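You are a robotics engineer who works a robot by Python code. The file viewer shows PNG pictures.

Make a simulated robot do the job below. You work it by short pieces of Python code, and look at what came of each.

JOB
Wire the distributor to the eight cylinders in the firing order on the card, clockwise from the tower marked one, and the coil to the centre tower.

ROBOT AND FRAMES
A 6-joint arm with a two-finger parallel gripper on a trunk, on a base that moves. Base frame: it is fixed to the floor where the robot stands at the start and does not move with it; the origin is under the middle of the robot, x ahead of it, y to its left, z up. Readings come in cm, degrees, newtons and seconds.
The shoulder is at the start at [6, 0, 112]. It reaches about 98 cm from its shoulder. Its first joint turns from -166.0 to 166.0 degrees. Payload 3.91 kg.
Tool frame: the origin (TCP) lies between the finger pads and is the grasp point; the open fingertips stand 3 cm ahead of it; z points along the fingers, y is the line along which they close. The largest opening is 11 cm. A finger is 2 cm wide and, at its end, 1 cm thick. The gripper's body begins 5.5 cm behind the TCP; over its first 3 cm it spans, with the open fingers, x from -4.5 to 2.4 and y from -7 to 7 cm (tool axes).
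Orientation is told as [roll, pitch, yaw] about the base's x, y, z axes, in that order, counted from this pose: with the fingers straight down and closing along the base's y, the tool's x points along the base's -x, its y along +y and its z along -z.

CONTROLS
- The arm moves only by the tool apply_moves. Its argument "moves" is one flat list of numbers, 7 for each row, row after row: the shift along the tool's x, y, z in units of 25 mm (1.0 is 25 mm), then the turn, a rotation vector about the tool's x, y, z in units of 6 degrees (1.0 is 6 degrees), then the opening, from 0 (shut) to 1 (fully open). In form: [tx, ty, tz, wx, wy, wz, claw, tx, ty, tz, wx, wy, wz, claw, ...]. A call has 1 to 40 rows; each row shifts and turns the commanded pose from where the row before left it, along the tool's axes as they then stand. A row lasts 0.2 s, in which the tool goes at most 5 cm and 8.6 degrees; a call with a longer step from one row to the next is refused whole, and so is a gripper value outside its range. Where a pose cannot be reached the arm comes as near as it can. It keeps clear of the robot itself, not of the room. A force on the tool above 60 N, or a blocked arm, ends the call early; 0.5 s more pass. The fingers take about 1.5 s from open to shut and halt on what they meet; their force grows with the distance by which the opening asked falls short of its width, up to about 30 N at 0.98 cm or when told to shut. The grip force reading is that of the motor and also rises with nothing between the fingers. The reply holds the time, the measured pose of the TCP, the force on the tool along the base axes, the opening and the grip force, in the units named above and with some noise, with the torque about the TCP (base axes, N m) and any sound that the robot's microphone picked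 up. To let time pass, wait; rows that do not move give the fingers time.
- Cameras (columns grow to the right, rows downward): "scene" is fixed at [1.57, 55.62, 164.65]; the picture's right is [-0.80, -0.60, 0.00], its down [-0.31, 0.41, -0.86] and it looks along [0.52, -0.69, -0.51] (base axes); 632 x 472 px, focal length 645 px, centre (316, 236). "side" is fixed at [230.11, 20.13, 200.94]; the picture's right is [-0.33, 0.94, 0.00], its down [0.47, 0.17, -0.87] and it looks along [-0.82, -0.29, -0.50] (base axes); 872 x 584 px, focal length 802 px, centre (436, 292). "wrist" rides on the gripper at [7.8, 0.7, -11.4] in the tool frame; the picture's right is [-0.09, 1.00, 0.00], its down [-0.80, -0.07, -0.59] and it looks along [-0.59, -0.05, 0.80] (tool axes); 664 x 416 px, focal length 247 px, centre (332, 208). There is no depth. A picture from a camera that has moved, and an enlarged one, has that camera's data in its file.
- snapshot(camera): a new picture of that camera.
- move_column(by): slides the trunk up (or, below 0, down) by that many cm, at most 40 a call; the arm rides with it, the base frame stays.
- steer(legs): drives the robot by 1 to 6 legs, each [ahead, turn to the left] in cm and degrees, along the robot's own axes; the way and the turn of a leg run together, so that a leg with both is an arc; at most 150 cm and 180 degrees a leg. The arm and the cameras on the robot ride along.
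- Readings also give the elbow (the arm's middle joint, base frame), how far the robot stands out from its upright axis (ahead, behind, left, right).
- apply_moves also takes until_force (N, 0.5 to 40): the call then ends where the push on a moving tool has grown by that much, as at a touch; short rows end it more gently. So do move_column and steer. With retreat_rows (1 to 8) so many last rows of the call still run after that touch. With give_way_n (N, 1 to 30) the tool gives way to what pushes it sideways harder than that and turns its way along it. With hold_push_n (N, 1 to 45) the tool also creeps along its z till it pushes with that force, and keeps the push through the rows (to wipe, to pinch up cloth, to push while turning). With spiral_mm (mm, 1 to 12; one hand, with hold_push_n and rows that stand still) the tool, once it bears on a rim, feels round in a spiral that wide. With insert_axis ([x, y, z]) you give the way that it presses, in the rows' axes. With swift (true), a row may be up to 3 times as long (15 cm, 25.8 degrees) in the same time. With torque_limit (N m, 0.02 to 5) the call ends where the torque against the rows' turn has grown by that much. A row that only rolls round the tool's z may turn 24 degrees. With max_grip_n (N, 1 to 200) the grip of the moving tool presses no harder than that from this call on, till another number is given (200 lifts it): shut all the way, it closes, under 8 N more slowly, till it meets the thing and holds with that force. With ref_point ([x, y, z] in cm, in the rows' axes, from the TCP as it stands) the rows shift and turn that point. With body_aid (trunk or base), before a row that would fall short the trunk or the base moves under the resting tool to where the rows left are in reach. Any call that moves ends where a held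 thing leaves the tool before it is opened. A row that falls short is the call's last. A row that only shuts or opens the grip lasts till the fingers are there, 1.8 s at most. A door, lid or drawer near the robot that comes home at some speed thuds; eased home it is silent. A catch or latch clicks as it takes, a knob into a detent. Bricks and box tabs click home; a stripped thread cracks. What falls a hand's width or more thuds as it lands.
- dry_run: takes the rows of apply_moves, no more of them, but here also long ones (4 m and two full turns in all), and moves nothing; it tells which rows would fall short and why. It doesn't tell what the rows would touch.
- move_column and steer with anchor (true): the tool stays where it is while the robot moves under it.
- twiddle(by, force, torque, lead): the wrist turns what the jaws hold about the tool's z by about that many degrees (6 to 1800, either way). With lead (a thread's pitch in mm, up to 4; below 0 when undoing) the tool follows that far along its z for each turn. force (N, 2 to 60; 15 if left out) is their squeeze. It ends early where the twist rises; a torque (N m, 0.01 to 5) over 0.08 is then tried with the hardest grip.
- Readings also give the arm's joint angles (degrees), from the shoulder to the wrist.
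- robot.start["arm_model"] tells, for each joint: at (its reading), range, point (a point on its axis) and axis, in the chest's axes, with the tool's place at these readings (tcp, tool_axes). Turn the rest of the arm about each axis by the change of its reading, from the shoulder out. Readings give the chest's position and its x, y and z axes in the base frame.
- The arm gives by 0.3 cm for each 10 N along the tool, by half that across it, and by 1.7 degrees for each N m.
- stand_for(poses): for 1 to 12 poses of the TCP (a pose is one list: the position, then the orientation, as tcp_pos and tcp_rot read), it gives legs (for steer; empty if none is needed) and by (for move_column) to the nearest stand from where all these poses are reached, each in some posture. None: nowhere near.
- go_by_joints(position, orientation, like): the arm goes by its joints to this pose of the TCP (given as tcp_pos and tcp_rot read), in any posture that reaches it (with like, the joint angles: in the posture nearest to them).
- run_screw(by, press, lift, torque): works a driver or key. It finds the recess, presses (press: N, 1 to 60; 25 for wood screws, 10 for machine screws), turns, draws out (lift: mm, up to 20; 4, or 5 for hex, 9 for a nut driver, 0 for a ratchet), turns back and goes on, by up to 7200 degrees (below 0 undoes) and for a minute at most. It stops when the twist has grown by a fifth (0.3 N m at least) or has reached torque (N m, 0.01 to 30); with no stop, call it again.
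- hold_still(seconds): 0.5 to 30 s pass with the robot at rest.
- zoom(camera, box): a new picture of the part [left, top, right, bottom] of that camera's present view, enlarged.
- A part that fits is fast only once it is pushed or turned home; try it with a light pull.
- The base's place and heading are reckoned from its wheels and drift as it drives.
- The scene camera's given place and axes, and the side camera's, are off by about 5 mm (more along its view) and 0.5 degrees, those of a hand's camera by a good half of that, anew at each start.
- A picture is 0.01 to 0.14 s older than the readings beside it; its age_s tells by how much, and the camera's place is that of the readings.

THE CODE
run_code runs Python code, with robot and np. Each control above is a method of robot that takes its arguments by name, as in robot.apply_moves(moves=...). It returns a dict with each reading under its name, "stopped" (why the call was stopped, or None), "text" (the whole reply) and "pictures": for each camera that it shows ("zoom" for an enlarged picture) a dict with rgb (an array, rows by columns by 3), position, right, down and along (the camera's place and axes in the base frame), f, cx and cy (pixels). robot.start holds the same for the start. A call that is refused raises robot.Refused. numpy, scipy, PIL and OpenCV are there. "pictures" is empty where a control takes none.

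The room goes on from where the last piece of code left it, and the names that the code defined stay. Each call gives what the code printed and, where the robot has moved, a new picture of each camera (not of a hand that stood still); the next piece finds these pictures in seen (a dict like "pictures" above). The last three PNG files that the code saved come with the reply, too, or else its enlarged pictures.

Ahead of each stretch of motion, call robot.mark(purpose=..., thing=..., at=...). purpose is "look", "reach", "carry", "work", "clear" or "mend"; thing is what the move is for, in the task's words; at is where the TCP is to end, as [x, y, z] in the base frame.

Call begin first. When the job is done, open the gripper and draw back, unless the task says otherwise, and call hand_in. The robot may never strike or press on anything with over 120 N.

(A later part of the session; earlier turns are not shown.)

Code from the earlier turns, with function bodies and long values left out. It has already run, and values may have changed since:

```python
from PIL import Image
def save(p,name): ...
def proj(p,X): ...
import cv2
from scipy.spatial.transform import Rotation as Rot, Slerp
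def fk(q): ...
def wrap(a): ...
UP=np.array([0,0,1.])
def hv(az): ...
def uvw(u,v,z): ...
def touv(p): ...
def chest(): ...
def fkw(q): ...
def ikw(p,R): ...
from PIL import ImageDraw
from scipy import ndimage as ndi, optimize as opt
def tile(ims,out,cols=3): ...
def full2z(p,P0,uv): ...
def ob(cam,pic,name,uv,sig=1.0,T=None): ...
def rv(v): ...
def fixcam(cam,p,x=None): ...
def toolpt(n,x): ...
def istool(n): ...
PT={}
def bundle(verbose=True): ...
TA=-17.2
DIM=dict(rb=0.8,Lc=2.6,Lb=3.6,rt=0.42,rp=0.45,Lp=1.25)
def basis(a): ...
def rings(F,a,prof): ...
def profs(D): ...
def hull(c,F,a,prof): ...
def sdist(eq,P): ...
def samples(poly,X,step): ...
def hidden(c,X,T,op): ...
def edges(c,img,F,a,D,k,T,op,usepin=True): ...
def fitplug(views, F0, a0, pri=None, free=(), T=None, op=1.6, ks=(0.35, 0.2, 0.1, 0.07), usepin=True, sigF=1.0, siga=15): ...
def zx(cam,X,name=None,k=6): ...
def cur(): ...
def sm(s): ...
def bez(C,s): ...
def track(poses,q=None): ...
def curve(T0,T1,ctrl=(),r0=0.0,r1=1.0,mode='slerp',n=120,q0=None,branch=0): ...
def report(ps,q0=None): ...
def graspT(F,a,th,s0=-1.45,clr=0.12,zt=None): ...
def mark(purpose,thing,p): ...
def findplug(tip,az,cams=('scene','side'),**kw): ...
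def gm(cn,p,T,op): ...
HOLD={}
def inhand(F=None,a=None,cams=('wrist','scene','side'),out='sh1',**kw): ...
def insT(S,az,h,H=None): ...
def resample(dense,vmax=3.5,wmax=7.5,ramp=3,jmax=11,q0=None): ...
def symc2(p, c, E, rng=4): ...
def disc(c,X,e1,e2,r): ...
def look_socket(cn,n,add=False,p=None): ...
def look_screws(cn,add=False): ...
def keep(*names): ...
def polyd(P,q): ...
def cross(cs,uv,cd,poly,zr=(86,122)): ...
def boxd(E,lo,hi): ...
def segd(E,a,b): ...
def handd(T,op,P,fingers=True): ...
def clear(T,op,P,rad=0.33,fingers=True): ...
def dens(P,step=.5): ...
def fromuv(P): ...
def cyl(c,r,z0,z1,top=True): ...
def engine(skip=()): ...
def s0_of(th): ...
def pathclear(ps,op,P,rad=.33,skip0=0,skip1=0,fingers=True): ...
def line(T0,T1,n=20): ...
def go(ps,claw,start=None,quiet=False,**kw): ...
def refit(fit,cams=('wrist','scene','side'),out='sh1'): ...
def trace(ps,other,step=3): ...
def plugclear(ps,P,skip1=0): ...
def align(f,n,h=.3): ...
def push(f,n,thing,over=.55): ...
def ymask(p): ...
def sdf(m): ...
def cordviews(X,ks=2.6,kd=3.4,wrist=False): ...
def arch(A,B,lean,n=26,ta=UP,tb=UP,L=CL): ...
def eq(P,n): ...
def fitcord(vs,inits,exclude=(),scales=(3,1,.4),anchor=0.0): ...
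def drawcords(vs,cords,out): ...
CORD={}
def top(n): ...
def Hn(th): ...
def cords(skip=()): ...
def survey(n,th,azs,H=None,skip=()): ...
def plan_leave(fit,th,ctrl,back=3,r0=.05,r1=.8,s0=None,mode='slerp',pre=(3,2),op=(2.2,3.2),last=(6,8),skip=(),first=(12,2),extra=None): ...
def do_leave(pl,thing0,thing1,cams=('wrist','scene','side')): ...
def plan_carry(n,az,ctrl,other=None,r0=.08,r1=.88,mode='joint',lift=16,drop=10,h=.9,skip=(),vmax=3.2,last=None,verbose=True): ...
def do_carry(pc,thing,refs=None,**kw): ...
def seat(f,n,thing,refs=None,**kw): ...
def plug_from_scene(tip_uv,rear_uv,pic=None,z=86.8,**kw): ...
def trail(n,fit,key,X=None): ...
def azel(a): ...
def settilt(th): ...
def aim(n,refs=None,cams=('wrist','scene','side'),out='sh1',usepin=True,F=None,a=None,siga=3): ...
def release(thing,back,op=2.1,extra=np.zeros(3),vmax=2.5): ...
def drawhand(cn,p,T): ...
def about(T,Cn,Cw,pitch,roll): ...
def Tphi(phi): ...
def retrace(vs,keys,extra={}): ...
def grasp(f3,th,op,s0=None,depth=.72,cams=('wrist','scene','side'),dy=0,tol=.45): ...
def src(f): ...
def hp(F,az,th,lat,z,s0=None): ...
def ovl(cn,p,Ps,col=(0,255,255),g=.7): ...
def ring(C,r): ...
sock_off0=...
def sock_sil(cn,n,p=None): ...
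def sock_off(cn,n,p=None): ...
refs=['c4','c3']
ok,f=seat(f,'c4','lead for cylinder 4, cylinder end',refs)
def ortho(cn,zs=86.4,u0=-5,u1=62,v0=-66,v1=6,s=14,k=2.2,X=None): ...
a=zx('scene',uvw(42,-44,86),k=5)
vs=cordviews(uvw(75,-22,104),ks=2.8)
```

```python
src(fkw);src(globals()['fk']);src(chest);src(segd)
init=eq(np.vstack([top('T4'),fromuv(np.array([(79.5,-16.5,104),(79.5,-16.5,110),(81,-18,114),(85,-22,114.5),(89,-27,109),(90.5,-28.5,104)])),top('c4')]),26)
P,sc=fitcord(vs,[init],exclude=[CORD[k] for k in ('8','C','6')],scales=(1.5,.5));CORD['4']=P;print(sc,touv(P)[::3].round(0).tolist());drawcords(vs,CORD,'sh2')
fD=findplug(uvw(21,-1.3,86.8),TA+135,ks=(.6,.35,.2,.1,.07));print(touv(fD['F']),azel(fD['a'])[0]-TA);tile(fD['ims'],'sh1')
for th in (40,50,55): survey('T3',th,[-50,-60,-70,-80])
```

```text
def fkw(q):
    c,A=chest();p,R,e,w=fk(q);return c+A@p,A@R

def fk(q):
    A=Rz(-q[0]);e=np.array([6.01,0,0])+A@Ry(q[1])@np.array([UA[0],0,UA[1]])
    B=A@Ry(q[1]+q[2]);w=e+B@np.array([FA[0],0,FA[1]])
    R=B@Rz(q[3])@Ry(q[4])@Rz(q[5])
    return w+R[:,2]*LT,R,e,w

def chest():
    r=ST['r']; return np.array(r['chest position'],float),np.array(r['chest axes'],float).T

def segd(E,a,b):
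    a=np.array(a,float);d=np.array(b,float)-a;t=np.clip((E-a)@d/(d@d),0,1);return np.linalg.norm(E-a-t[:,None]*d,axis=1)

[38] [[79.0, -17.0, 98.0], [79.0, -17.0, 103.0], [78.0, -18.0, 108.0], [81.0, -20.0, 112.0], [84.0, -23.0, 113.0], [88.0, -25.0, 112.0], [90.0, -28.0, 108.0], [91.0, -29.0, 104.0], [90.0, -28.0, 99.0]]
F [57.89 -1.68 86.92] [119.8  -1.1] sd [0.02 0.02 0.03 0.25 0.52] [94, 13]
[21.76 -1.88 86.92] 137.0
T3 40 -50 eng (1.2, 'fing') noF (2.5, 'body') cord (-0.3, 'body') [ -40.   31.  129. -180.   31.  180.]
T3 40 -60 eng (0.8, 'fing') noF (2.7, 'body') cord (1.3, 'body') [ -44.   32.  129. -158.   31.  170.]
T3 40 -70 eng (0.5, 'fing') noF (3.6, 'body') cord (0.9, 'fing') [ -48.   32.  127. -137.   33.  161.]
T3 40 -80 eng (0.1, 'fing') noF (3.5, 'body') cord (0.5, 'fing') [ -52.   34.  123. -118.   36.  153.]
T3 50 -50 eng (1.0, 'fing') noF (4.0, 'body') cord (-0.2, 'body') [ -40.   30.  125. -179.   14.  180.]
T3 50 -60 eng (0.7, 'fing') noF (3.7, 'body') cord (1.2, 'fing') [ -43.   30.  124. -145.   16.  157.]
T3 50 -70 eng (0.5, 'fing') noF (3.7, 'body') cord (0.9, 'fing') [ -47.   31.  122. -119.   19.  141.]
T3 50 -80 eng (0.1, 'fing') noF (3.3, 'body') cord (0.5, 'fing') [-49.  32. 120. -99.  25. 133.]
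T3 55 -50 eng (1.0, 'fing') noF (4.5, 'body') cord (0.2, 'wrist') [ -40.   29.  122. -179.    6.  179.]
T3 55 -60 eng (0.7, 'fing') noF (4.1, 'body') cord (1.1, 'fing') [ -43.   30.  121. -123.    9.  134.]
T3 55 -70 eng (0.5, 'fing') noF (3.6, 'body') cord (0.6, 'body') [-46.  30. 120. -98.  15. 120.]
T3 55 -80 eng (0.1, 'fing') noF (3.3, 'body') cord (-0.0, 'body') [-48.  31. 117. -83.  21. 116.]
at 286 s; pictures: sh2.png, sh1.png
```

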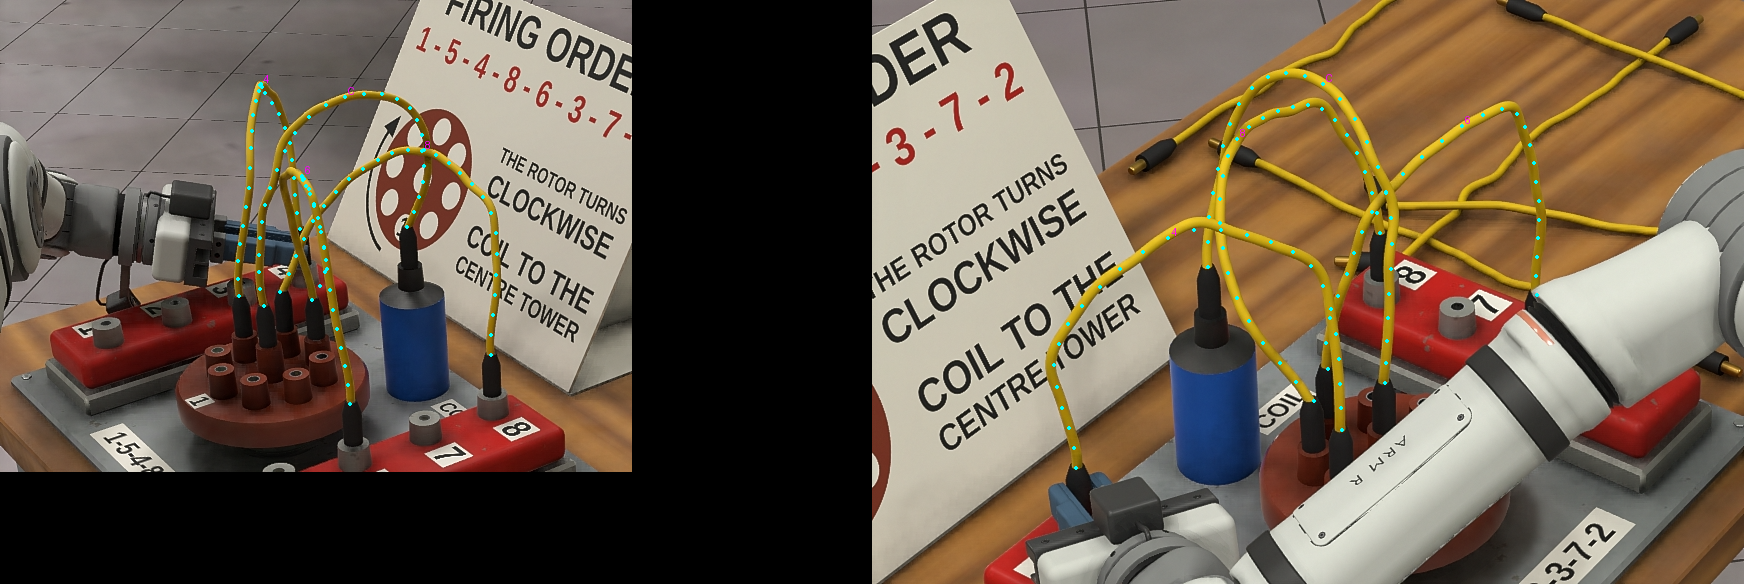

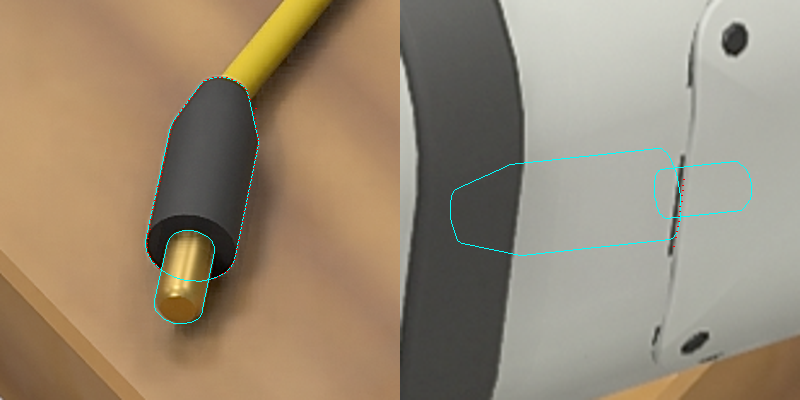

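```python
def armclear(ps,P,rad=.33):
    c,A=chest();o=[]
    for i,q in enumerate(track(ps)):
        p,R,e,w=fk(q);e=c+A@e;w=c+A@w;s=c+A@np.array([6.01,0,0])
        o.append((round(float(min(segd(P,e,w).min()-5.5,segd(P,s,e).min()-7.5)-rad),1),i))
    return min(o)
def flatfit(tip,az,cams=('scene',),ks=(.6,.35,.2,.1,.07)):
    f=findplug(tip,TA+az,cams=cams,ks=ks,pri=lambda F,a:[a[2]/.02,(F[2]-86.78)/.05]);print('uv',touv(f['F']),wrap(azel(f['a'])[0]-TA));tile(f['ims'],'sh1');return f
fD=flatfit(fD['F']+fD['a']*1.42,137,ks=(.3,.15,.08))
pl=plan_leave(fD,50,[uvw(94,4,112),uvw(60,10,114),uvw(30,0,110)],back=3,r0=.12,r1=.85,mode='joint',pre=(3,2),op=(2.2,3.0),last=(3,9),first=(8,6))
print('arm',armclear(pl['ps'],cords()),armclear(pl['ps'],engine(),0))
for T in pl['ps'][::3]+[pl['ps'][-1]]:
    print(touv(T[0]).round(1),'cam',touv(T[0]+T[1]@np.array([8.5,.7,-12.3])).round(0),'z',np.round([wrap(azel(T[1][:,2])[0]-TA),azel(T[1][:,2])[1]]),clear(T,2.3,cords()),clear(T,2.3,engine(),0))
```

```text
F [57.99 -1.79 86.78] [119.9  -1.1] sd [0.04 0.04 0.05 0.24 0.51] [95]
uv [21.89 -1.96 86.78] 137.10000000000002
rows 33 margin 16.4 min|q5| 60.8 max dq [7. 5. 8. 4. 3. 9.] end [ -4.  40. 126. -37.  61. -11.]
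cords ((6.1, 'fing'), 3) engine ((4.4, 'cam'), 3) end cords (17.5, 'wrist') end eng (15.4, 'wrist')
[[-64.0, 80.0, 39.0, -76.0, 86.0, 119.0], [-72.0, 62.0, 63.0, -70.0, 92.0, 125.0], [-75.0, 44.0, 88.0, -51.0, 96.0, 101.0], [-70.0, 31.0, 106.0, -34.0, 93.0, 72.0], [-55.0, 20.0, 121.0, -23.0, 87.0, 37.0], [-24.0, 18.0, 131.0, -23.0, 78.0, -5.0], [-5.0, 36.0, 127.0, -35.0, 64.0, -13.0]]
arm (7.2, 23) (5.5, 0)
[ 91.7 -25.2  96.1] cam [ 99. -13.  91.] z [-119.  -14.] (1.2, 'fing') (0.5, 'fing')
[ 93.  -18.8 100.9] cam [100.  -7.  96.] z [-119.  -14.] (6.2, 'fing') (4.4, 'cam')
[ 89.  -10.5 105.6] cam [ 96.   2. 101.] z [-123.  -16.] (8.6, 'fing') (9.1, 'fing')
[ 81.9  -4.6 108.2] cam [ 89.   8. 106.] z [-132.  -22.] (9.6, 'fing') (11.1, 'fing')
[ 74.5  -1.4 109.5] cam [ 82.  12. 110.] z [-144.  -27.] (12.1, 'fing') (13.7, 'fing')
[ 67.1   0.4 110. ] cam [ 75.  12. 115.] z [-158.  -32.] (13.7, 'fing') (15.7, 'fing')
[ 59.3   1.2 110. ] cam [ 67.  10. 119.] z [-174.  -36.] (12.3, 'box') (15.2, 'fing')
[ 50.7   1.  109.3] cam [ 58.   6. 121.] z [168. -39.] (10.0, 'wrist') (16.8, 'fing')
[ 40.9  -0.5 107.4] cam [ 46.   0. 121.] z [149. -40.] (6.7, 'wrist') (17.3, 'box')
[ 31.7  -3.5 103.5] cam [ 35.  -6. 118.] z [137. -40.] (12.4, 'wrist') (18.1, 'wrist')
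[26.5 -5.9 95.7] cam [ 30.  -8. 110.] z [137. -40.] (15.9, 'wrist') (17.5, 'wrist')
[25.9 -5.7 92.7] cam [ 29.  -8. 107.] z [137. -40.] (16.1, 'wrist') (16.2, 'wrist')
at 286 s; pictures: sh1.png
```

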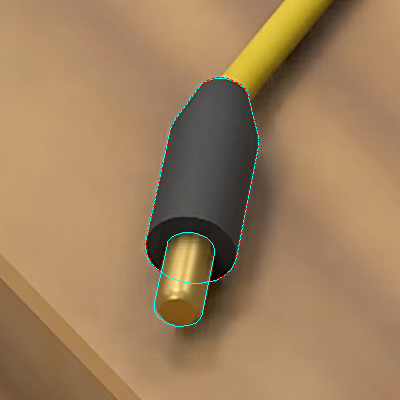

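```python
f3=do_leave(pl,'lead for cylinder 4, cylinder end','lead for cylinder 3, distributor end')
a=zx('side',PT['c4']+UP*1,k=12);b=zx('side',PT['TC']+UP*1,k=9)
tile([Image.fromarray((255*(np.asarray(x['rgb'])/255.)**.75).astype(np.uint8)) for x in (a,b)],'sh3',2)
```

```text
t 286.5 stop None err [-0.06 -0.   -0.01] [-0.25 -0.14  0.07] F [-0.6, 0.5, -0.6] Tq [0.02, 0.03, 0.02] open 2.16 0.0 None
t 293.6 stop None err [-0.23 -0.24  0.07] [-0.2   0.29  0.21] F [0.3, -0.3, -0.3] Tq [0.01, -0.03, 0.02] open 2.98 0.0 None
moved [-0.24 -0.11 -0.13] F [57.75 -1.9  86.65] [120.6  -0.5] [111, 8, 105] [0.01 0.01 0.01 0.25 0.43]
at 294 s; pictures: scene, wrist, side, sh1.png, wz.png, sh3.png
```

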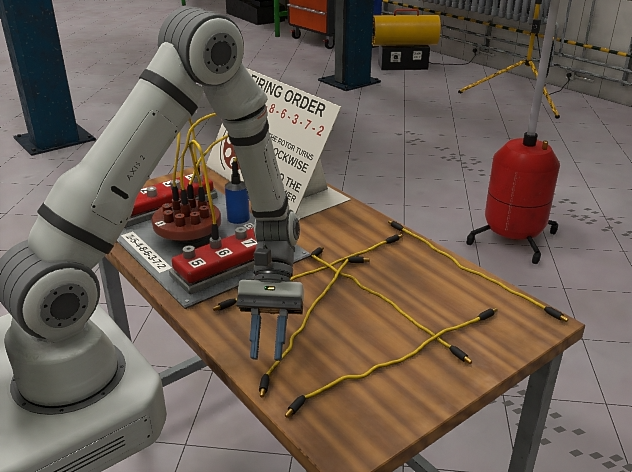

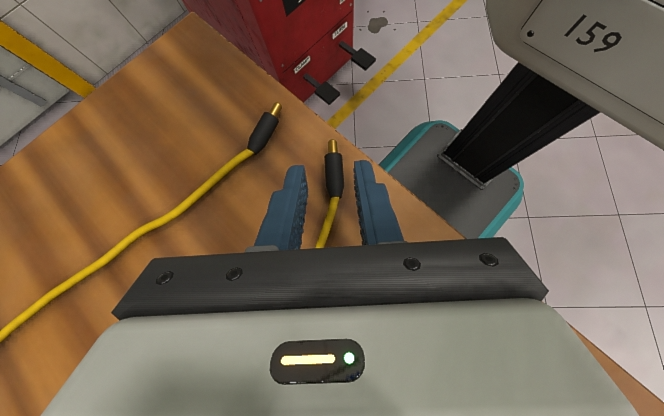

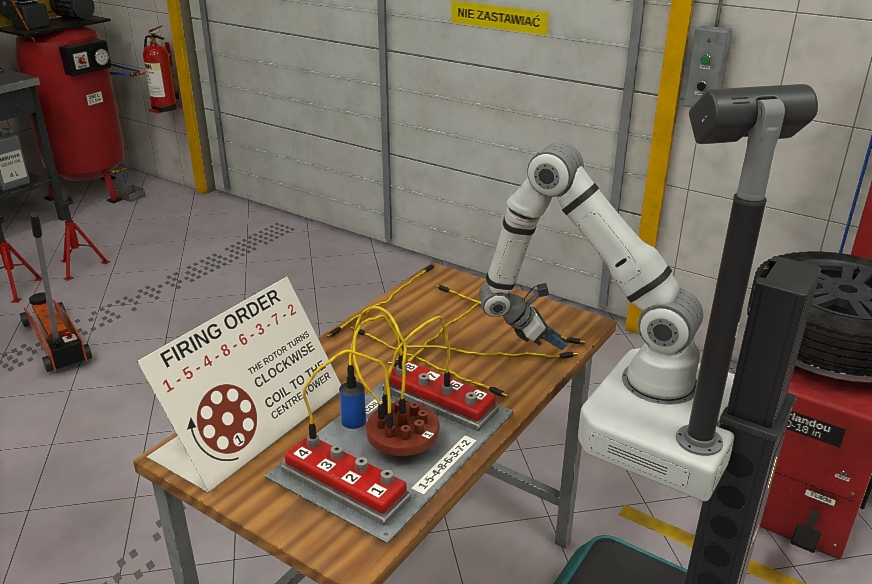

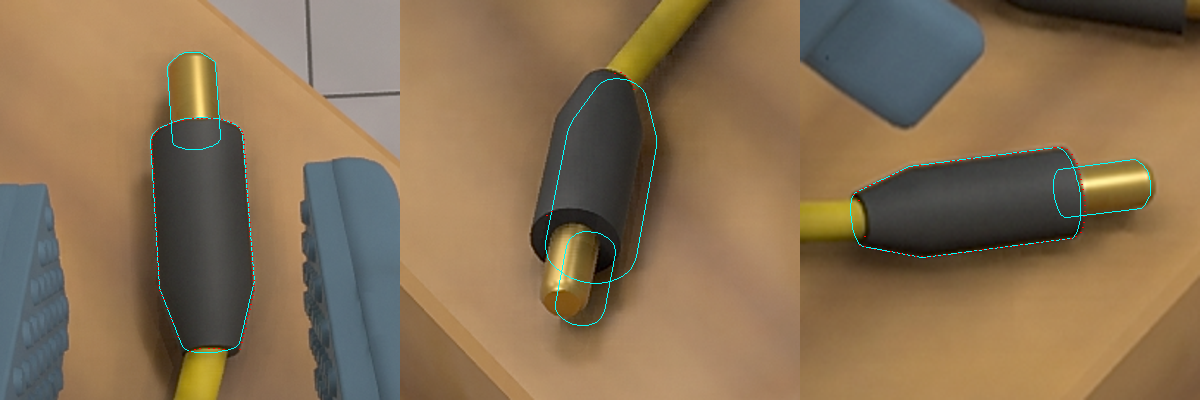

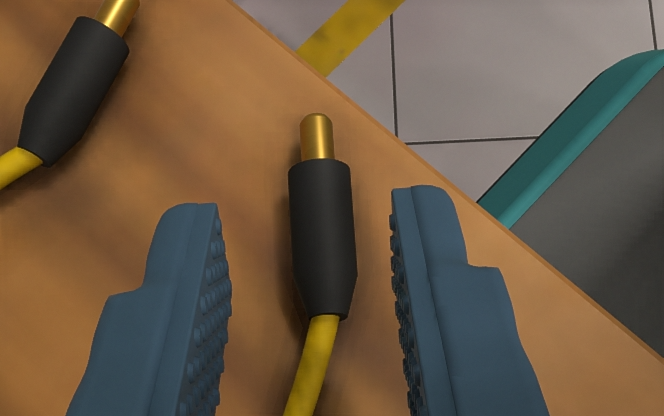

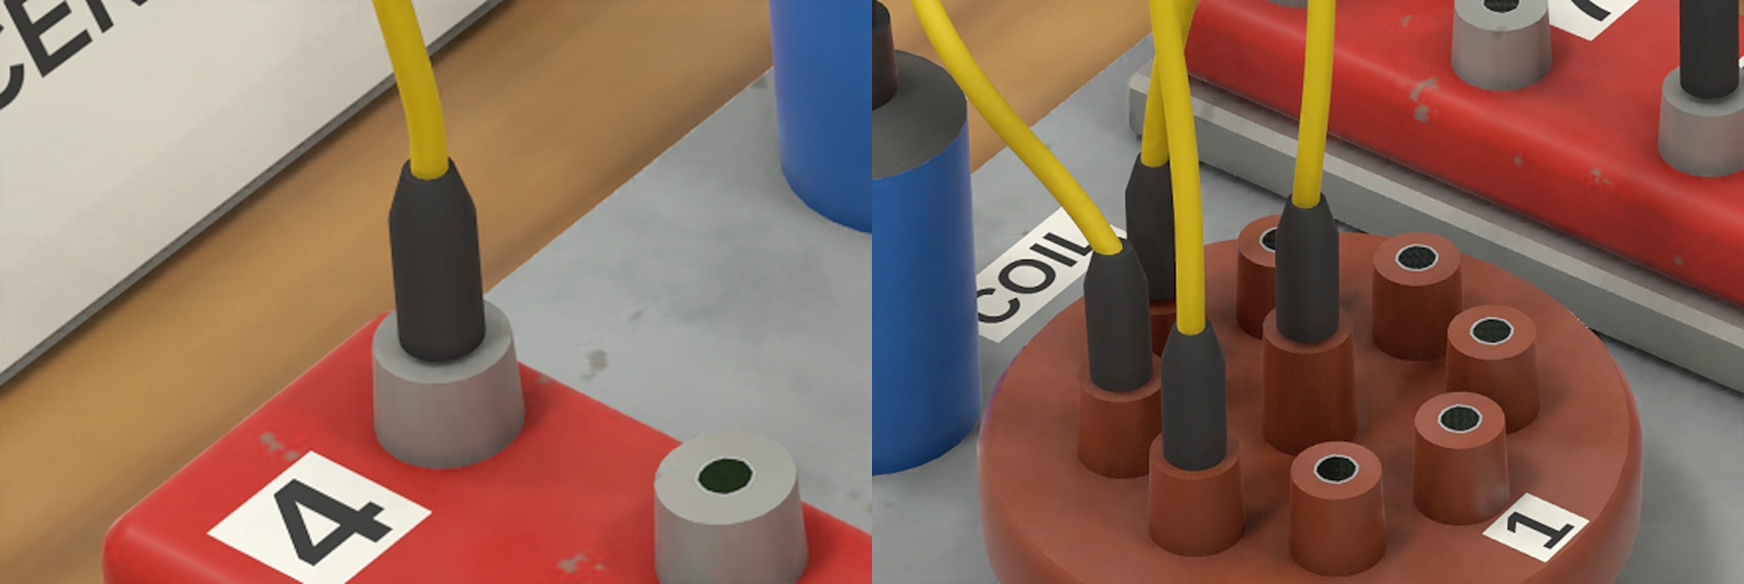

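```python
def seated(n,cams=('side','scene')):
    vs=[(cn,zx(cn,PT[n]+UP*1.5,k=6)) for cn in cams]
    f=fitplug(vs,PT[n].copy(),-UP,usepin=False,ks=(.2,.12,.07),siga=3,pri=lambda F,a:[((F-PT[n])[0])/.03,((F-PT[n])[1])/.03]);print(n,(f['F']-PT[n]).round(2),np.degrees(f['a'][:2]).round(1),f['n']);return f['ims']
ims=[]
for n in ('c4','T4','c6','T8','TC'): ims+=seated(n,('side',))
tile(ims,'sh3',5)
f3['F'][2]=86.8
f=grasp(f3,50,3.0,depth=.68,cams=('wrist','side'))
if f is not None: settilt(50); print(HOLD)
```

```text
c4 [-0.   -0.    0.05] [1.4 0.3] [100]
T4 [ 0.   -0.09 -0.03] [-1.5 -1.4] [97]
c6 [ 0.   -0.03  0.16] [2.1 1.6] [101]
T8 [ 0.   -0.13 -0.03] [1.6 2.1] [76]
TC [ 0.   -0.09  0.01] [ 1.1 -0.3] [98]
t 296.4 stop stopped in row 6: the force on the tool changed by as much as was asked; the commanded pose now lies on the row's line, as far along as the tool got err [0.12 0.04 0.05] [ 0.13 -0.06  0.14] F [0.1, 0.5, 0.6] Tq [-0.02, 0.07, 0.01] open 2.92 0.1 None
open 1.35 30.2 [-1.0, -0.3, 1.3]
in hand F [ 0.42 -0.01  3.86] tilt 50.8 yaw 0.2 sd [0.01 0.01 0.02 0.23 0.54] [59, 31]
moved [ 0.09 -0.02 -0.1 ] [120.5  -0.7]
{'F': array([ 0.42, -0.  ,  3.86]), 'a': array([0.64, 0.  , 0.77])}
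at 298 s; pictures: scene, wrist, side, sh3.png, sh1.png
```

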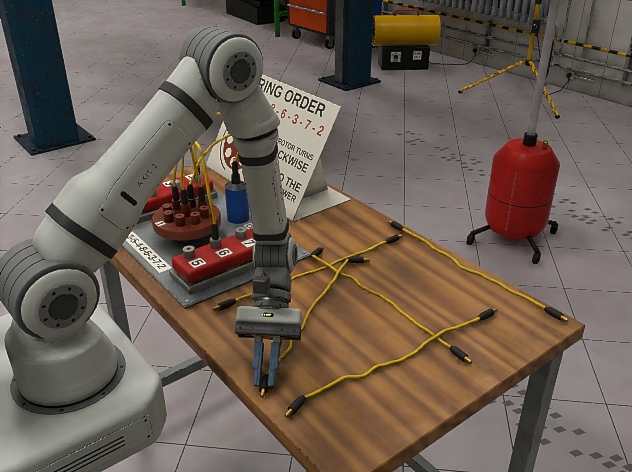

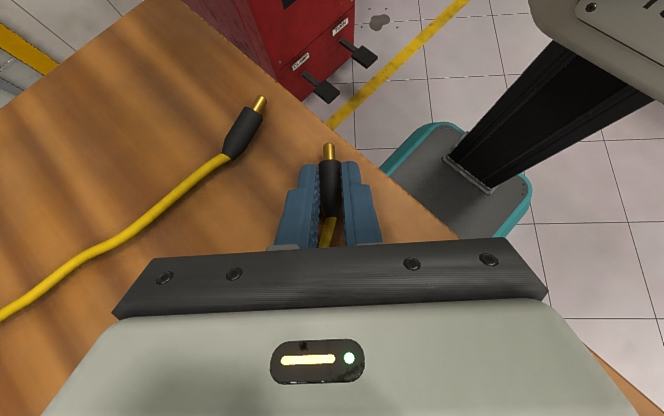

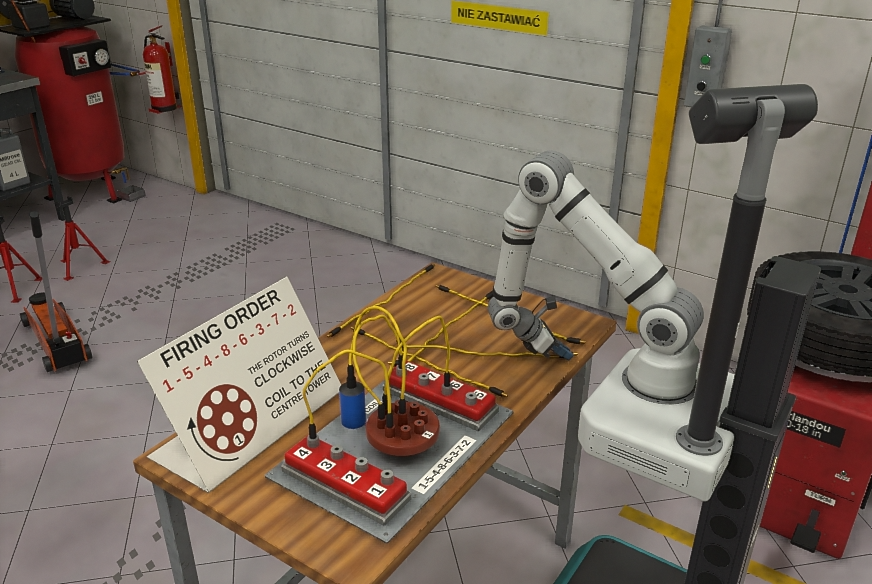

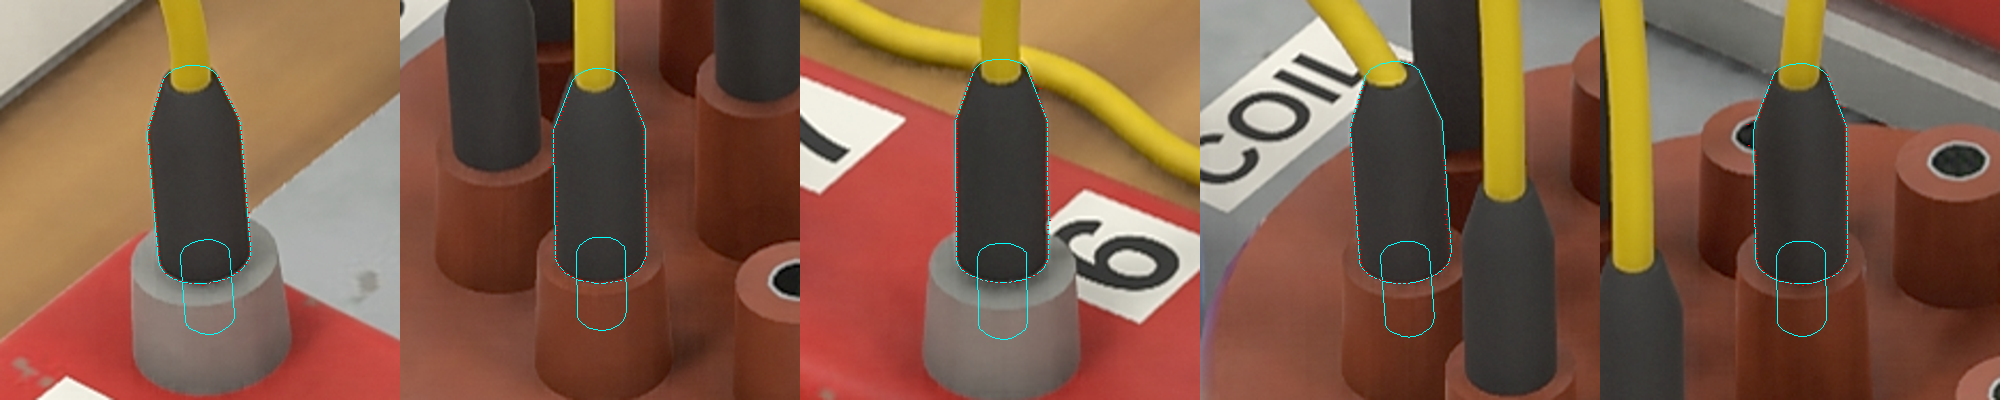

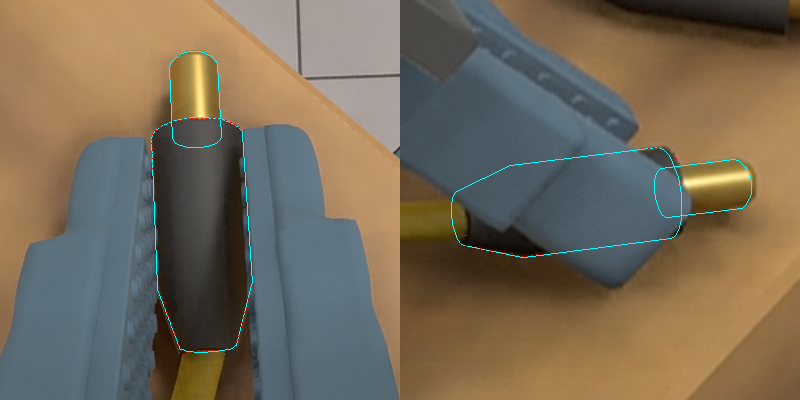

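```python
from scipy.interpolate import CubicSpline
def spl(W,n=160,t0=None,t1=None):
    W=np.array(W,float);d=np.r_[0,np.cumsum(np.linalg.norm(np.diff(W,axis=0),axis=1))]
    bc=((1,t0) if t0 is not None else 'natural',(1,t1) if t1 is not None else 'natural')
    return CubicSpline(d,W,bc_type=bc)(np.linspace(0,d[-1],n))
def curvew(T0,T1,wps,r0=0,r1=1,mode='joint',t0=None,t1=None,q0=None,branch=0,via=None):
    P=spl([T0[0],*wps,T1[0]],t0=t0,t1=t1);L=np.r_[0,np.cumsum(np.linalg.norm(np.diff(P,axis=0),axis=1))];L/=L[-1]
    w=np.clip((L-r0)/(r1-r0),0,1);w=.5*w+.5*sm(w)
    if mode=='slerp':
        ks=[0]+[v[0] for v in (via or [])]+[1];Rs=Slerp(ks,Rot.from_matrix([T0[1]]+[v[1] for v in (via or [])]+[T1[1]]))(w).as_matrix()
    else:
        qa=track([T0],q0)[0];qb=ikw(*T1)[branch];Rs=[fkw(qa+(qb-qa)*x)[1] for x in w]
    return list(zip(P,Rs))
def tract(ps,R0,L=(36.5,33.5)):
    R=R0.copy();out=[]
    for T in ps:
        a=T[1]@HOLD['a'];H=T[0]+T[1]@HOLD['F']-a*3.5;Le=L[0]+(L[1]-L[0])*max(0,-a[2]);dz=H[2]-86.8;m=np.sqrt(max(Le**2-dz**2,1));d=(R-H)[:2];n=np.linalg.norm(d)
        if n>m: R[:2]=H[:2]+d*m/n
        out.append(R.copy())
    return np.array(out)
def plan_carryw(n,az,wps,other=None,r0=.08,r1=.88,mode='joint',h=.8,skip=(),vmax=3.2,t0=UP,t1=None,R0=None,step=4,via=None,branch=0):
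    Th=insT(PT[n],TA+az,DIM['Lp']+h);T0=cur()
    ps=resample(curvew(T0,Th,wps,r0,r1,mode,t0,t1,via=via,branch=branch),vmax);ok=report(ps)
    print('cords',pathclear(ps,1.4,cords(skip)),'engine',pathclear(ps,1.4,engine(),0),'plug-eng',plugclear(ps,engine(),2),'plug-cords',plugclear(ps,cords(skip)),'arm',armclear(ps,cords(skip)),armclear(ps,engine(),0))
    Te=insT(PT[n],TA+az,0);print('seated: eng',clear(Te,2.2,engine([n]),0),'cords',clear(Te,2.2,cords(skip)),ikw(*Te)[0].round(0))
    Q=track(ps);tr=tract(ps,R0) if R0 is not None else None
    for i in list(range(0,len(ps),step))+[len(ps)-1]:
        T=ps[i];F=T[0]+T[1]@HOLD['F'];a=T[1]@HOLD['a'];e=azel(a);z=azel(T[1][:,2]);s=f"{touv(F).round(0)} pin {round(wrap(e[0]-TA))},{round(e[1])} tool {round(wrap(z[0]-TA))},{round(z[1])} q {Q[i].round(0) if Q is not None else ''} c {clear(T,1.4,cords(skip))}"
        if tr is not None: s+=f" trail {touv(tr[i])[:2].round(0)}"
        if other is not None: o=top(other);s+=f" span {np.linalg.norm(F-a*3.5-o):.0f} in tool {(T[1].T@(o+UP*5-T[0])).round(0)}"
        print(s)
    return dict(ps=ps,n=n,az=az,Te=Te,ok=ok)
Th=insT(PT['T3'],TA-67,DIM['Lp']+.8);print(touv(Th[0]))
hin=hv(TA-67)
pc=plan_carryw('T3',-67,[uvw(25,-7,108),uvw(33,-9,124),uvw(50,-3,115),uvw(64,-4,104),Th[0]-hin*7+UP*.8],r0=.25,r1=.85,mode='slerp',t1=hin*.9-UP*.2,R0=uvw(44.5,-40.5,86.8),step=3)
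```

```text
[ 70.76 -17.74 100.37]
rows 39 margin 0.4 min|q5| 16.6 max dq [ 5.  4.  5. 10.  9. 11.] end [ -46.   27.  123. -118.   17.  137.]
cords ((0.8, 'box'), 38) engine ((1.3, 'fing'), 38) plug-eng (1.1, 36) plug-cords (2.0, 38) arm (4.9, 38) (15.4, 38)
seated: eng (0.6, 'fing') cords (1.0, 'fing') [ -46.   30.  123. -126.   18.  146.]
[22. -2. 88.] pin 138,0 tool 138,-40 q [ -2.  43. 128. -41.  56.  -7.] c (17.4, 'wrist') trail [ 42. -36.]
[22. -3. 95.] pin 138,0 tool 138,-40 q [ -1.  32. 129. -38.  64. -15.] c (18.3, 'wrist') trail [ 42. -36.]
[ 22.  -5. 104.] pin 138,0 tool 138,-40 q [ -2.  21. 125. -34.  76. -24.] c (19.9, 'wrist') trail [ 41. -35.]
[ 25.  -6. 113.] pin 137,-4 tool 138,-44 q [ -4.  12. 118. -30.  87. -30.] c (23.2, 'wrist') trail [ 39. -31.]
[ 30.  -7. 120.] pin 135,-17 tool 138,-56 q [ -7.   3. 111. -21.  92. -31.] c (26.6, 'body') trail [ 35. -19.]
[ 39.  -6. 119.] pin 132,-34 tool 145,-73 q [-16.  -5. 117. -10.  81. -18.] c (22.0, 'body') trail [37. -9.]
[ 47.  -4. 113.] pin 130,-52 tool -118,-84 q [-27. -11. 131.  -6.  58.  -3.] c (16.4, 'fing') trail [37. -9.]
[ 54.  -3. 108.] pin 128,-69 tool -72,-70 q [-41. -12. 142. -15.  32.  24.] c (12.5, 'fing') trail [37. -9.]
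[ 58.  -3. 105.] pin 127,-77 tool -69,-62 q [-48.  -7. 146. -38.  20.  56.] c (10.9, 'fing') trail [37. -9.]
[ 61.  -3. 104.] pin 126,-82 tool -68,-58 q [-52.  -2. 147. -65.  17.  88.] c (10.1, 'fing') trail [37. -9.]
[ 63.  -4. 102.] pin 126,-86 tool -67,-54 q [-55.   4. 146. -94.  18. 120.] c (9.3, 'fing') trail [37. -9.]
[67. -9. 99.] pin -29,-90 tool -67,-50 q [ -53.   15.  140. -119.   22.  146.] c (6.7, 'body') trail [37. -9.]
[ 71. -17.  98.] pin -29,-90 tool -67,-50 q [ -47.   25.  127. -120.   18.  140.] c (1.9, 'body') trail [ 41. -10.]
[ 72. -20.  97.] pin -29,-90 tool -67,-50 q [ -46.   27.  123. -118.   17.  137.] c (0.8, 'box') trail [ 43. -10.]
at 298 s; pictures: none, as the robot has not moved
```

```python
for mode,r0,r1 in (('joint',.2,.92),('slerp',.35,.95)):
    pc=plan_carryw('T3',-67,[uvw(25,-9,107),uvw(32,-13,122),uvw(49,-6,115),uvw(63,-5.5,104),Th[0]-hin*6+UP*.8],r0=r0,r1=r1,mode=mode,t1=hin*.9-UP*.2,R0=uvw(44.5,-40.5,86.8),step=3)
```

```text
rows 33 margin 1.7 min|q5| 16.6 max dq [ 5.  4.  4. 10.  5. 11.] end [ -46.   27.  123. -118.   17.  137.]
cords ((0.8, 'box'), 32) engine ((1.3, 'fing'), 32) plug-eng (1.2, 30) plug-cords (2.0, 32) arm (4.9, 32) (15.4, 32)
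seated: eng (0.6, 'fing') cords (1.0, 'fing') [ -46.   30.  123. -126.   18.  146.]
[22. -2. 88.] pin 138,0 tool 138,-40 q [ -2.  43. 128. -41.  56.  -7.] c (17.4, 'wrist') trail [ 42. -36.]
[22. -3. 95.] pin 138,0 tool 138,-40 q [ -1.  33. 128. -38.  64. -15.] c (18.2, 'wrist') trail [ 42. -36.]
[ 22.  -6. 104.] pin 138,0 tool 138,-40 q [ -2.  24. 122. -34.  77. -24.] c (19.8, 'wrist') trail [ 42. -36.]
[ 24. -10. 112.] pin 141,-5 tool 152,-44 q [ -7.  14. 118. -36.  81. -21.] c (21.2, 'wrist') trail [ 41. -34.]
[ 29. -12. 119.] pin 147,-16 tool 174,-49 q [-15.   3. 116. -38.  81. -12.] c (22.8, 'body') trail [ 37. -26.]
[ 38. -11. 118.] pin 155,-31 tool -158,-52 q [-30.  -4. 125. -40.  71.  12.] c (17.4, 'body') trail [ 36. -22.]
[ 46.  -8. 113.] pin 167,-49 tool -127,-53 q [-43.  -8. 136. -46.  55.  41.] c (14.0, 'body') trail [ 36. -22.]
[ 53.  -6. 108.] pin 178,-65 tool -102,-52 q [-53.  -5. 144. -59.  40.  73.] c (9.8, 'fing') trail [ 37. -22.]
[ 60.  -6. 103.] pin -173,-77 tool -85,-51 q [-57.   4. 145. -81.  30. 105.] c (7.7, 'fing') trail [ 38. -21.]
[ 66. -10.  99.] pin -165,-87 tool -72,-50 q [ -53.   15.  139. -111.   23.  136.] c (6.4, 'body') trail [ 39. -21.]
[ 71. -17.  98.] pin -107,-90 tool -67,-50 q [ -47.   25.  127. -120.   18.  140.] c (1.9, 'body') trail [ 40. -20.]
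[ 72. -20.  97.] pin -107,-90 tool -67,-50 q [ -46.   27.  123. -118.   17.  137.] c (0.8, 'box') trail [ 41. -20.]
rows 37 margin 8.2 min|q5| 14.3 max dq [ 4.  4.  4. 11. 10. 11.] end [ -46.   27.  123. -118.   17.  137.]
cords ((0.8, 'box'), 36) engine ((1.3, 'fing'), 36) plug-eng (1.2, 34) plug-cords (2.0, 36) arm (4.9, 36) (15.4, 36)
seated: eng (0.6, 'fing') cords (1.0, 'fing') [ -46.   30.  123. -126.   18.  146.]
[22. -2. 88.] pin 138,0 tool 138,-40 q [ -2.  43. 128. -41.  56.  -7.] c (17.4, 'wrist') trail [ 42. -36.]
[22. -3. 95.] pin 138,0 tool 138,-40 q [ -1.  33. 128. -38.  65. -15.] c (18.2, 'wrist') trail [ 42. -36.]
[ 22.  -6. 104.] pin 138,0 tool 138,-40 q [ -2.  24. 122. -34.  77. -24.] c (19.9, 'wrist') trail [ 42. -36.]
[ 25.  -9. 113.] pin 138,0 tool 138,-40 q [ -5.  18. 112. -31.  90. -31.] c (22.4, 'wrist') trail [ 41. -34.]
[ 30. -11. 120.] pin 137,-5 tool 138,-45 q [-10.  14. 104. -26. 100. -32.] c (23.8, 'body') trail [ 37. -27.]
[ 39.  -8. 118.] pin 134,-19 tool 139,-59 q [-18.   7. 109. -15.  90. -20.] c (18.2, 'body') trail [ 37. -25.]
[ 47.  -6. 112.] pin 132,-38 tool 150,-77 q [-27.   1. 122.  -7.  69.  -6.] c (13.1, 'box') trail [ 37. -25.]
[ 55.  -4. 106.] pin 129,-57 tool -91,-81 q [-39.  -2. 134.  -9.  41.  13.] c (10.4, 'box') trail [ 38. -24.]
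[ 61.  -5. 102.] pin 128,-71 tool -71,-69 q [-47.   4. 139. -29.  21.  45.] c (7.9, 'fing') trail [ 39. -23.]
[ 64.  -7. 100.] pin 127,-77 tool -69,-63 q [-49.   9. 138. -58.  15.  77.] c (7.1, 'fing') trail [ 40. -23.]
[66. -9. 99.] pin 126,-82 tool -68,-58 q [-50.  14. 137. -88.  15. 110.] c (5.5, 'body') trail [ 40. -23.]
[ 70. -15.  98.] pin 126,-89 tool -67,-51 q [ -49.   22.  131. -119.   19.  141.] c (2.3, 'body') trail [ 40. -23.]
[ 72. -20.  97.] pin -29,-90 tool -67,-50 q [ -46.   27.  123. -118.   17.  137.] c (0.8, 'box') trail [ 41. -23.]
[ 72. -20.  97.] pin -29,-90 tool -67,-50 q [ -46.   27.  123. -118.   17.  137.] c (0.8, 'box') trail [ 41. -23.]
at 298 s; pictures: none, as the robot has not moved
```

```python
pc=plan_carryw('T3',-67,[uvw(25,-9,107),uvw(32,-12,123.3),uvw(49,-5.5,115.5),uvw(63,-5.5,104),Th[0]-hin*6+UP*.8],r0=.33,r1=.94,mode='slerp',t1=hin*.9-UP*.2,R0=uvw(44.5,-40.5,86.8),step=6)
refs=['T3','T7','T2']
if pc['ok']: f=do_carry(pc,'lead for cylinder 3, distributor end',refs)
```

```text
rows 37 margin 6.9 min|q5| 14.4 max dq [ 4.  4.  4. 11. 10. 11.] end [ -46.   27.  123. -118.   17.  137.]
cords ((0.8, 'box'), 36) engine ((1.3, 'fing'), 36) plug-eng (1.2, 34) plug-cords (2.0, 36) arm (4.9, 36) (15.4, 36)
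seated: eng (0.6, 'fing') cords (1.0, 'fing') [ -46.   30.  123. -126.   18.  146.]
[22. -2. 88.] pin 138,0 tool 138,-40 q [ -2.  43. 128. -41.  56.  -7.] c (17.4, 'wrist') trail [ 42. -36.]
[ 23.  -7. 104.] pin 138,0 tool 138,-40 q [ -2.  24. 121. -34.  78. -25.] c (19.9, 'wrist') trail [ 42. -36.]
[ 30. -10. 121.] pin 136,-7 tool 138,-47 q [ -9.  11. 105. -25.  99. -32.] c (25.1, 'body') trail [ 36. -23.]
[ 47.  -5. 113.] pin 131,-41 tool 156,-80 q [-27.  -2. 123.  -7.  67.  -6.] c (14.2, 'box') trail [ 36. -20.]
[ 60.  -5. 102.] pin 127,-72 tool -70,-68 q [-47.   3. 140. -31.  20.  47.] c (8.1, 'fing') trail [ 37. -19.]
[66. -9. 99.] pin 126,-82 tool -68,-57 q [-50.  13. 138. -91.  15. 113.] c (6.2, 'body') trail [ 38. -19.]
[ 72. -20.  97.] pin -29,-90 tool -67,-50 q [ -46.   27.  123. -118.   17.  137.] c (0.8, 'box') trail [ 41. -19.]
[ 72. -20.  97.] pin -29,-90 tool -67,-50 q [ -46.   27.  123. -118.   17.  137.] c (0.8, 'box') trail [ 41. -19.]
t 305.3 stop None err [-0.26 -0.13  0.12] [ 0.07 -0.19 -0.53] F [-0.1, 1.1, 0.3] Tq [0.07, 0.02, -0.06] open 1.35 30.3 None
refs [('T3', [-0.06, 0.0]), ('T7', [-0.05, 0.01]), ('T2', [-0.06, 0.03])] shift [0.05 0.06 0.03]
in hand [ 0.46 -0.01  3.77] 48.9 tip-socket [-0.23  0.03  0.99] lean [0.  1.1] [89, 31, 66] [0.   0.01 0.01 0.25 0.16]
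at 306 s; pictures: scene, wrist, side, sh1.png
```

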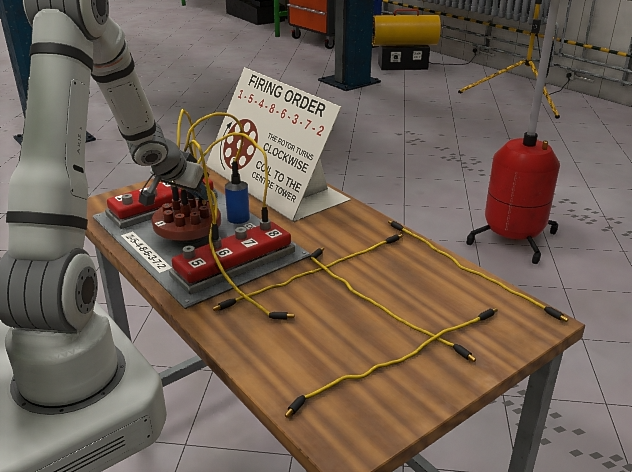

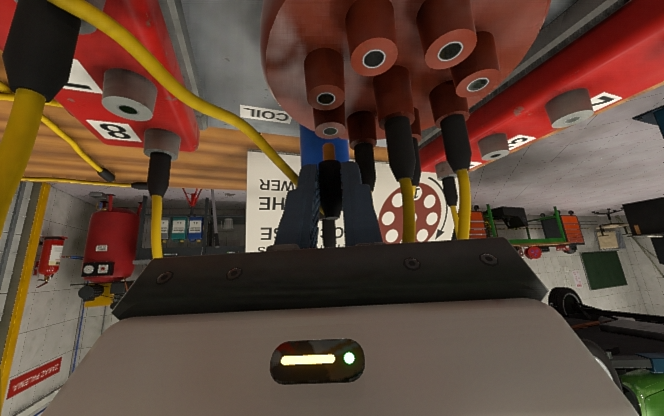

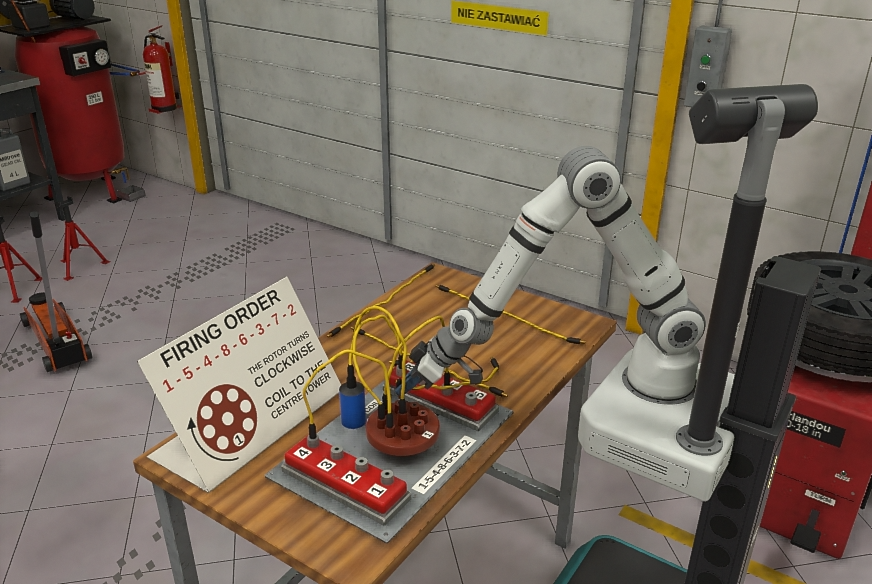

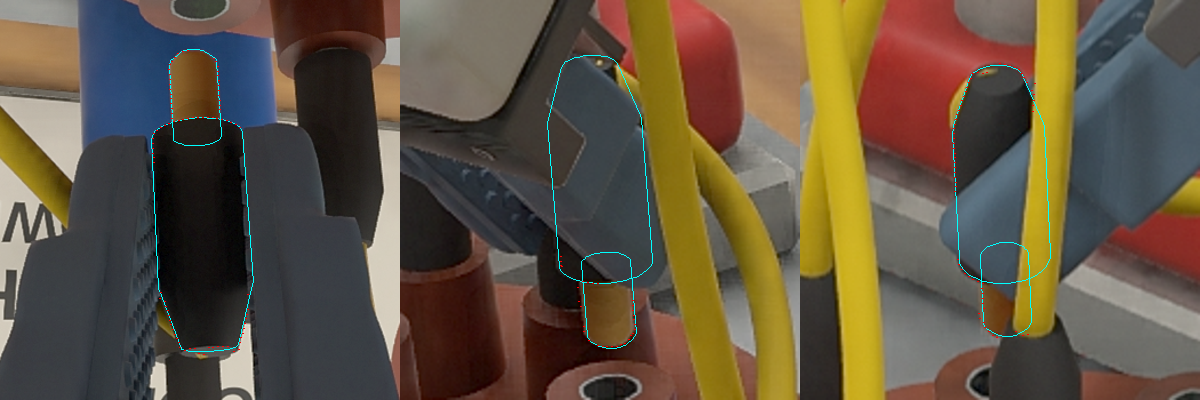

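```python
def look(items,out='sh3',cols=2,g=.75):
    tile([Image.fromarray((255*(np.asarray(zx(cn,X,k=k)['rgb'])/255.)**g).astype(np.uint8)) for cn,X,k in items],out,cols)
look([('scene',uvw(63,-17,95),5),('side',uvw(66,-19,97),7),('wrist',uvw(67,-21,96),2),('wrist',PT['c6']+UP*1,4)])
```

```text
at 306 s; pictures: sh3.png
```

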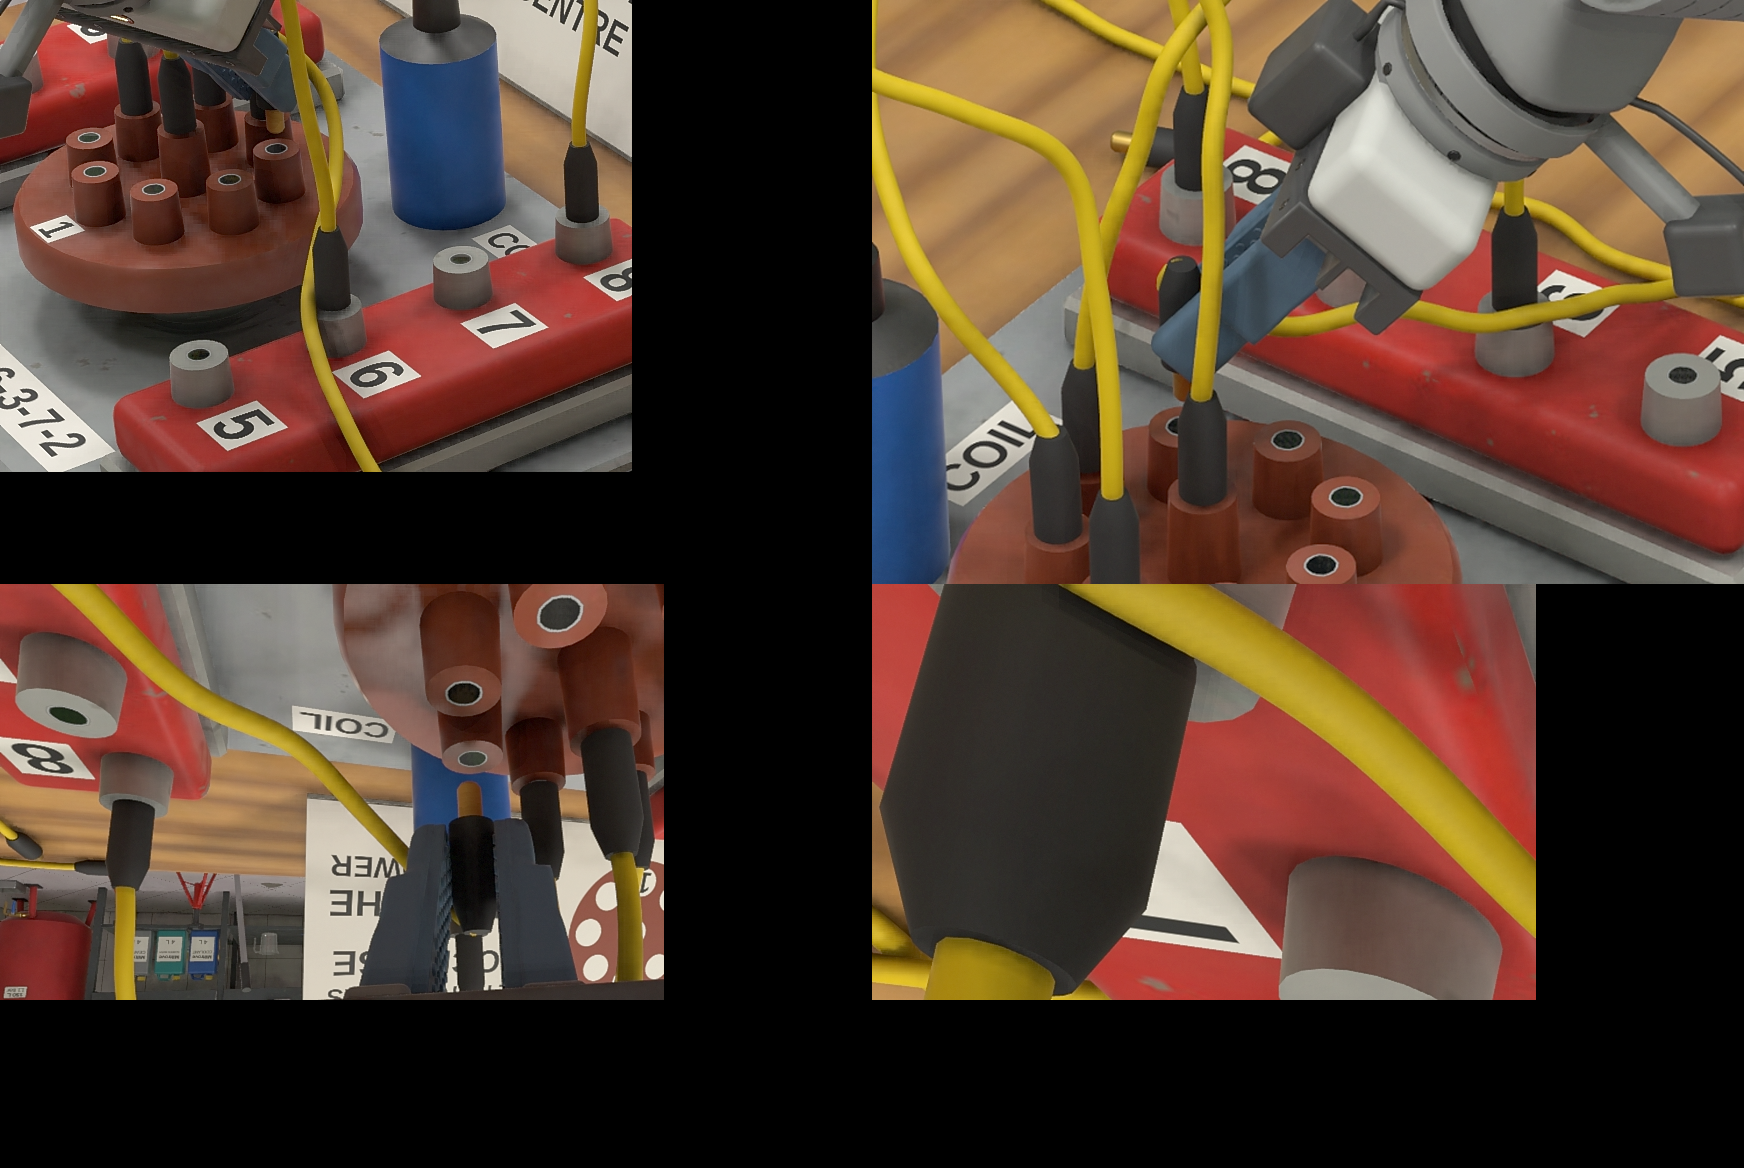

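```python
print({k:round(float(v.min()),1) for k,v in handd(insT(PT['T3'],TA-67,0),1.4,engine(['T3'])).items()})
ok,f=seat(f,'T3','lead for cylinder 3, distributor end',refs)
```

```text
{'fing': 1.0, 'body': 3.9, 'box': 5.4, 'flange': 8.7, 'wrist': 13.0, 'cam': 8.2}
t 306.4 stop None err [0.06 0.01 0.01] [-0.1  -0.26 -0.09] F [0.5, 1.0, 0.5] Tq [0.02, 0.03, -0.01] open 1.35 30.0 None
refs [('T3', [-0.03, -0.05]), ('T7', [-0.01, -0.03]), ('T2', [-0.04, -0.0])] shift [0.01 0.1  0.1 ]
in hand [ 0.48 -0.01  3.75] 48.6 tip-socket [0.03 0.08 0.39] lean [0.1 0.2] [87, 30, 53] [0.   0.02 0.01 0.39 0.15]
t 307.5 stop None err [-0.04  0.06  0.16] [-0.06  0.17 -0.06] F [-1.0, 1.4, 2.7] Tq [0.02, 0.06, -0.06] open 1.35 30.2 None
t 309.1 stop None err [0.06 0.14 0.54] [-0.65 -0.02 -0.01] F [-2.1, 2.6, 13.2] Tq [-0.16, 0.04, -0.04] open 1.35 30.2 snap
in hand F [ 0.56 -0.01  3.79] tilt 47.0 yaw 0.6 sd [0.02 0.03 0.01 0.68 0.39] [53, 17, 46]
face [ 0.04  0.03 -0.17] [ 58.8 -88.6] SNAP
at 309 s; pictures: scene, wrist, side, sh2.png, sh1.png
```

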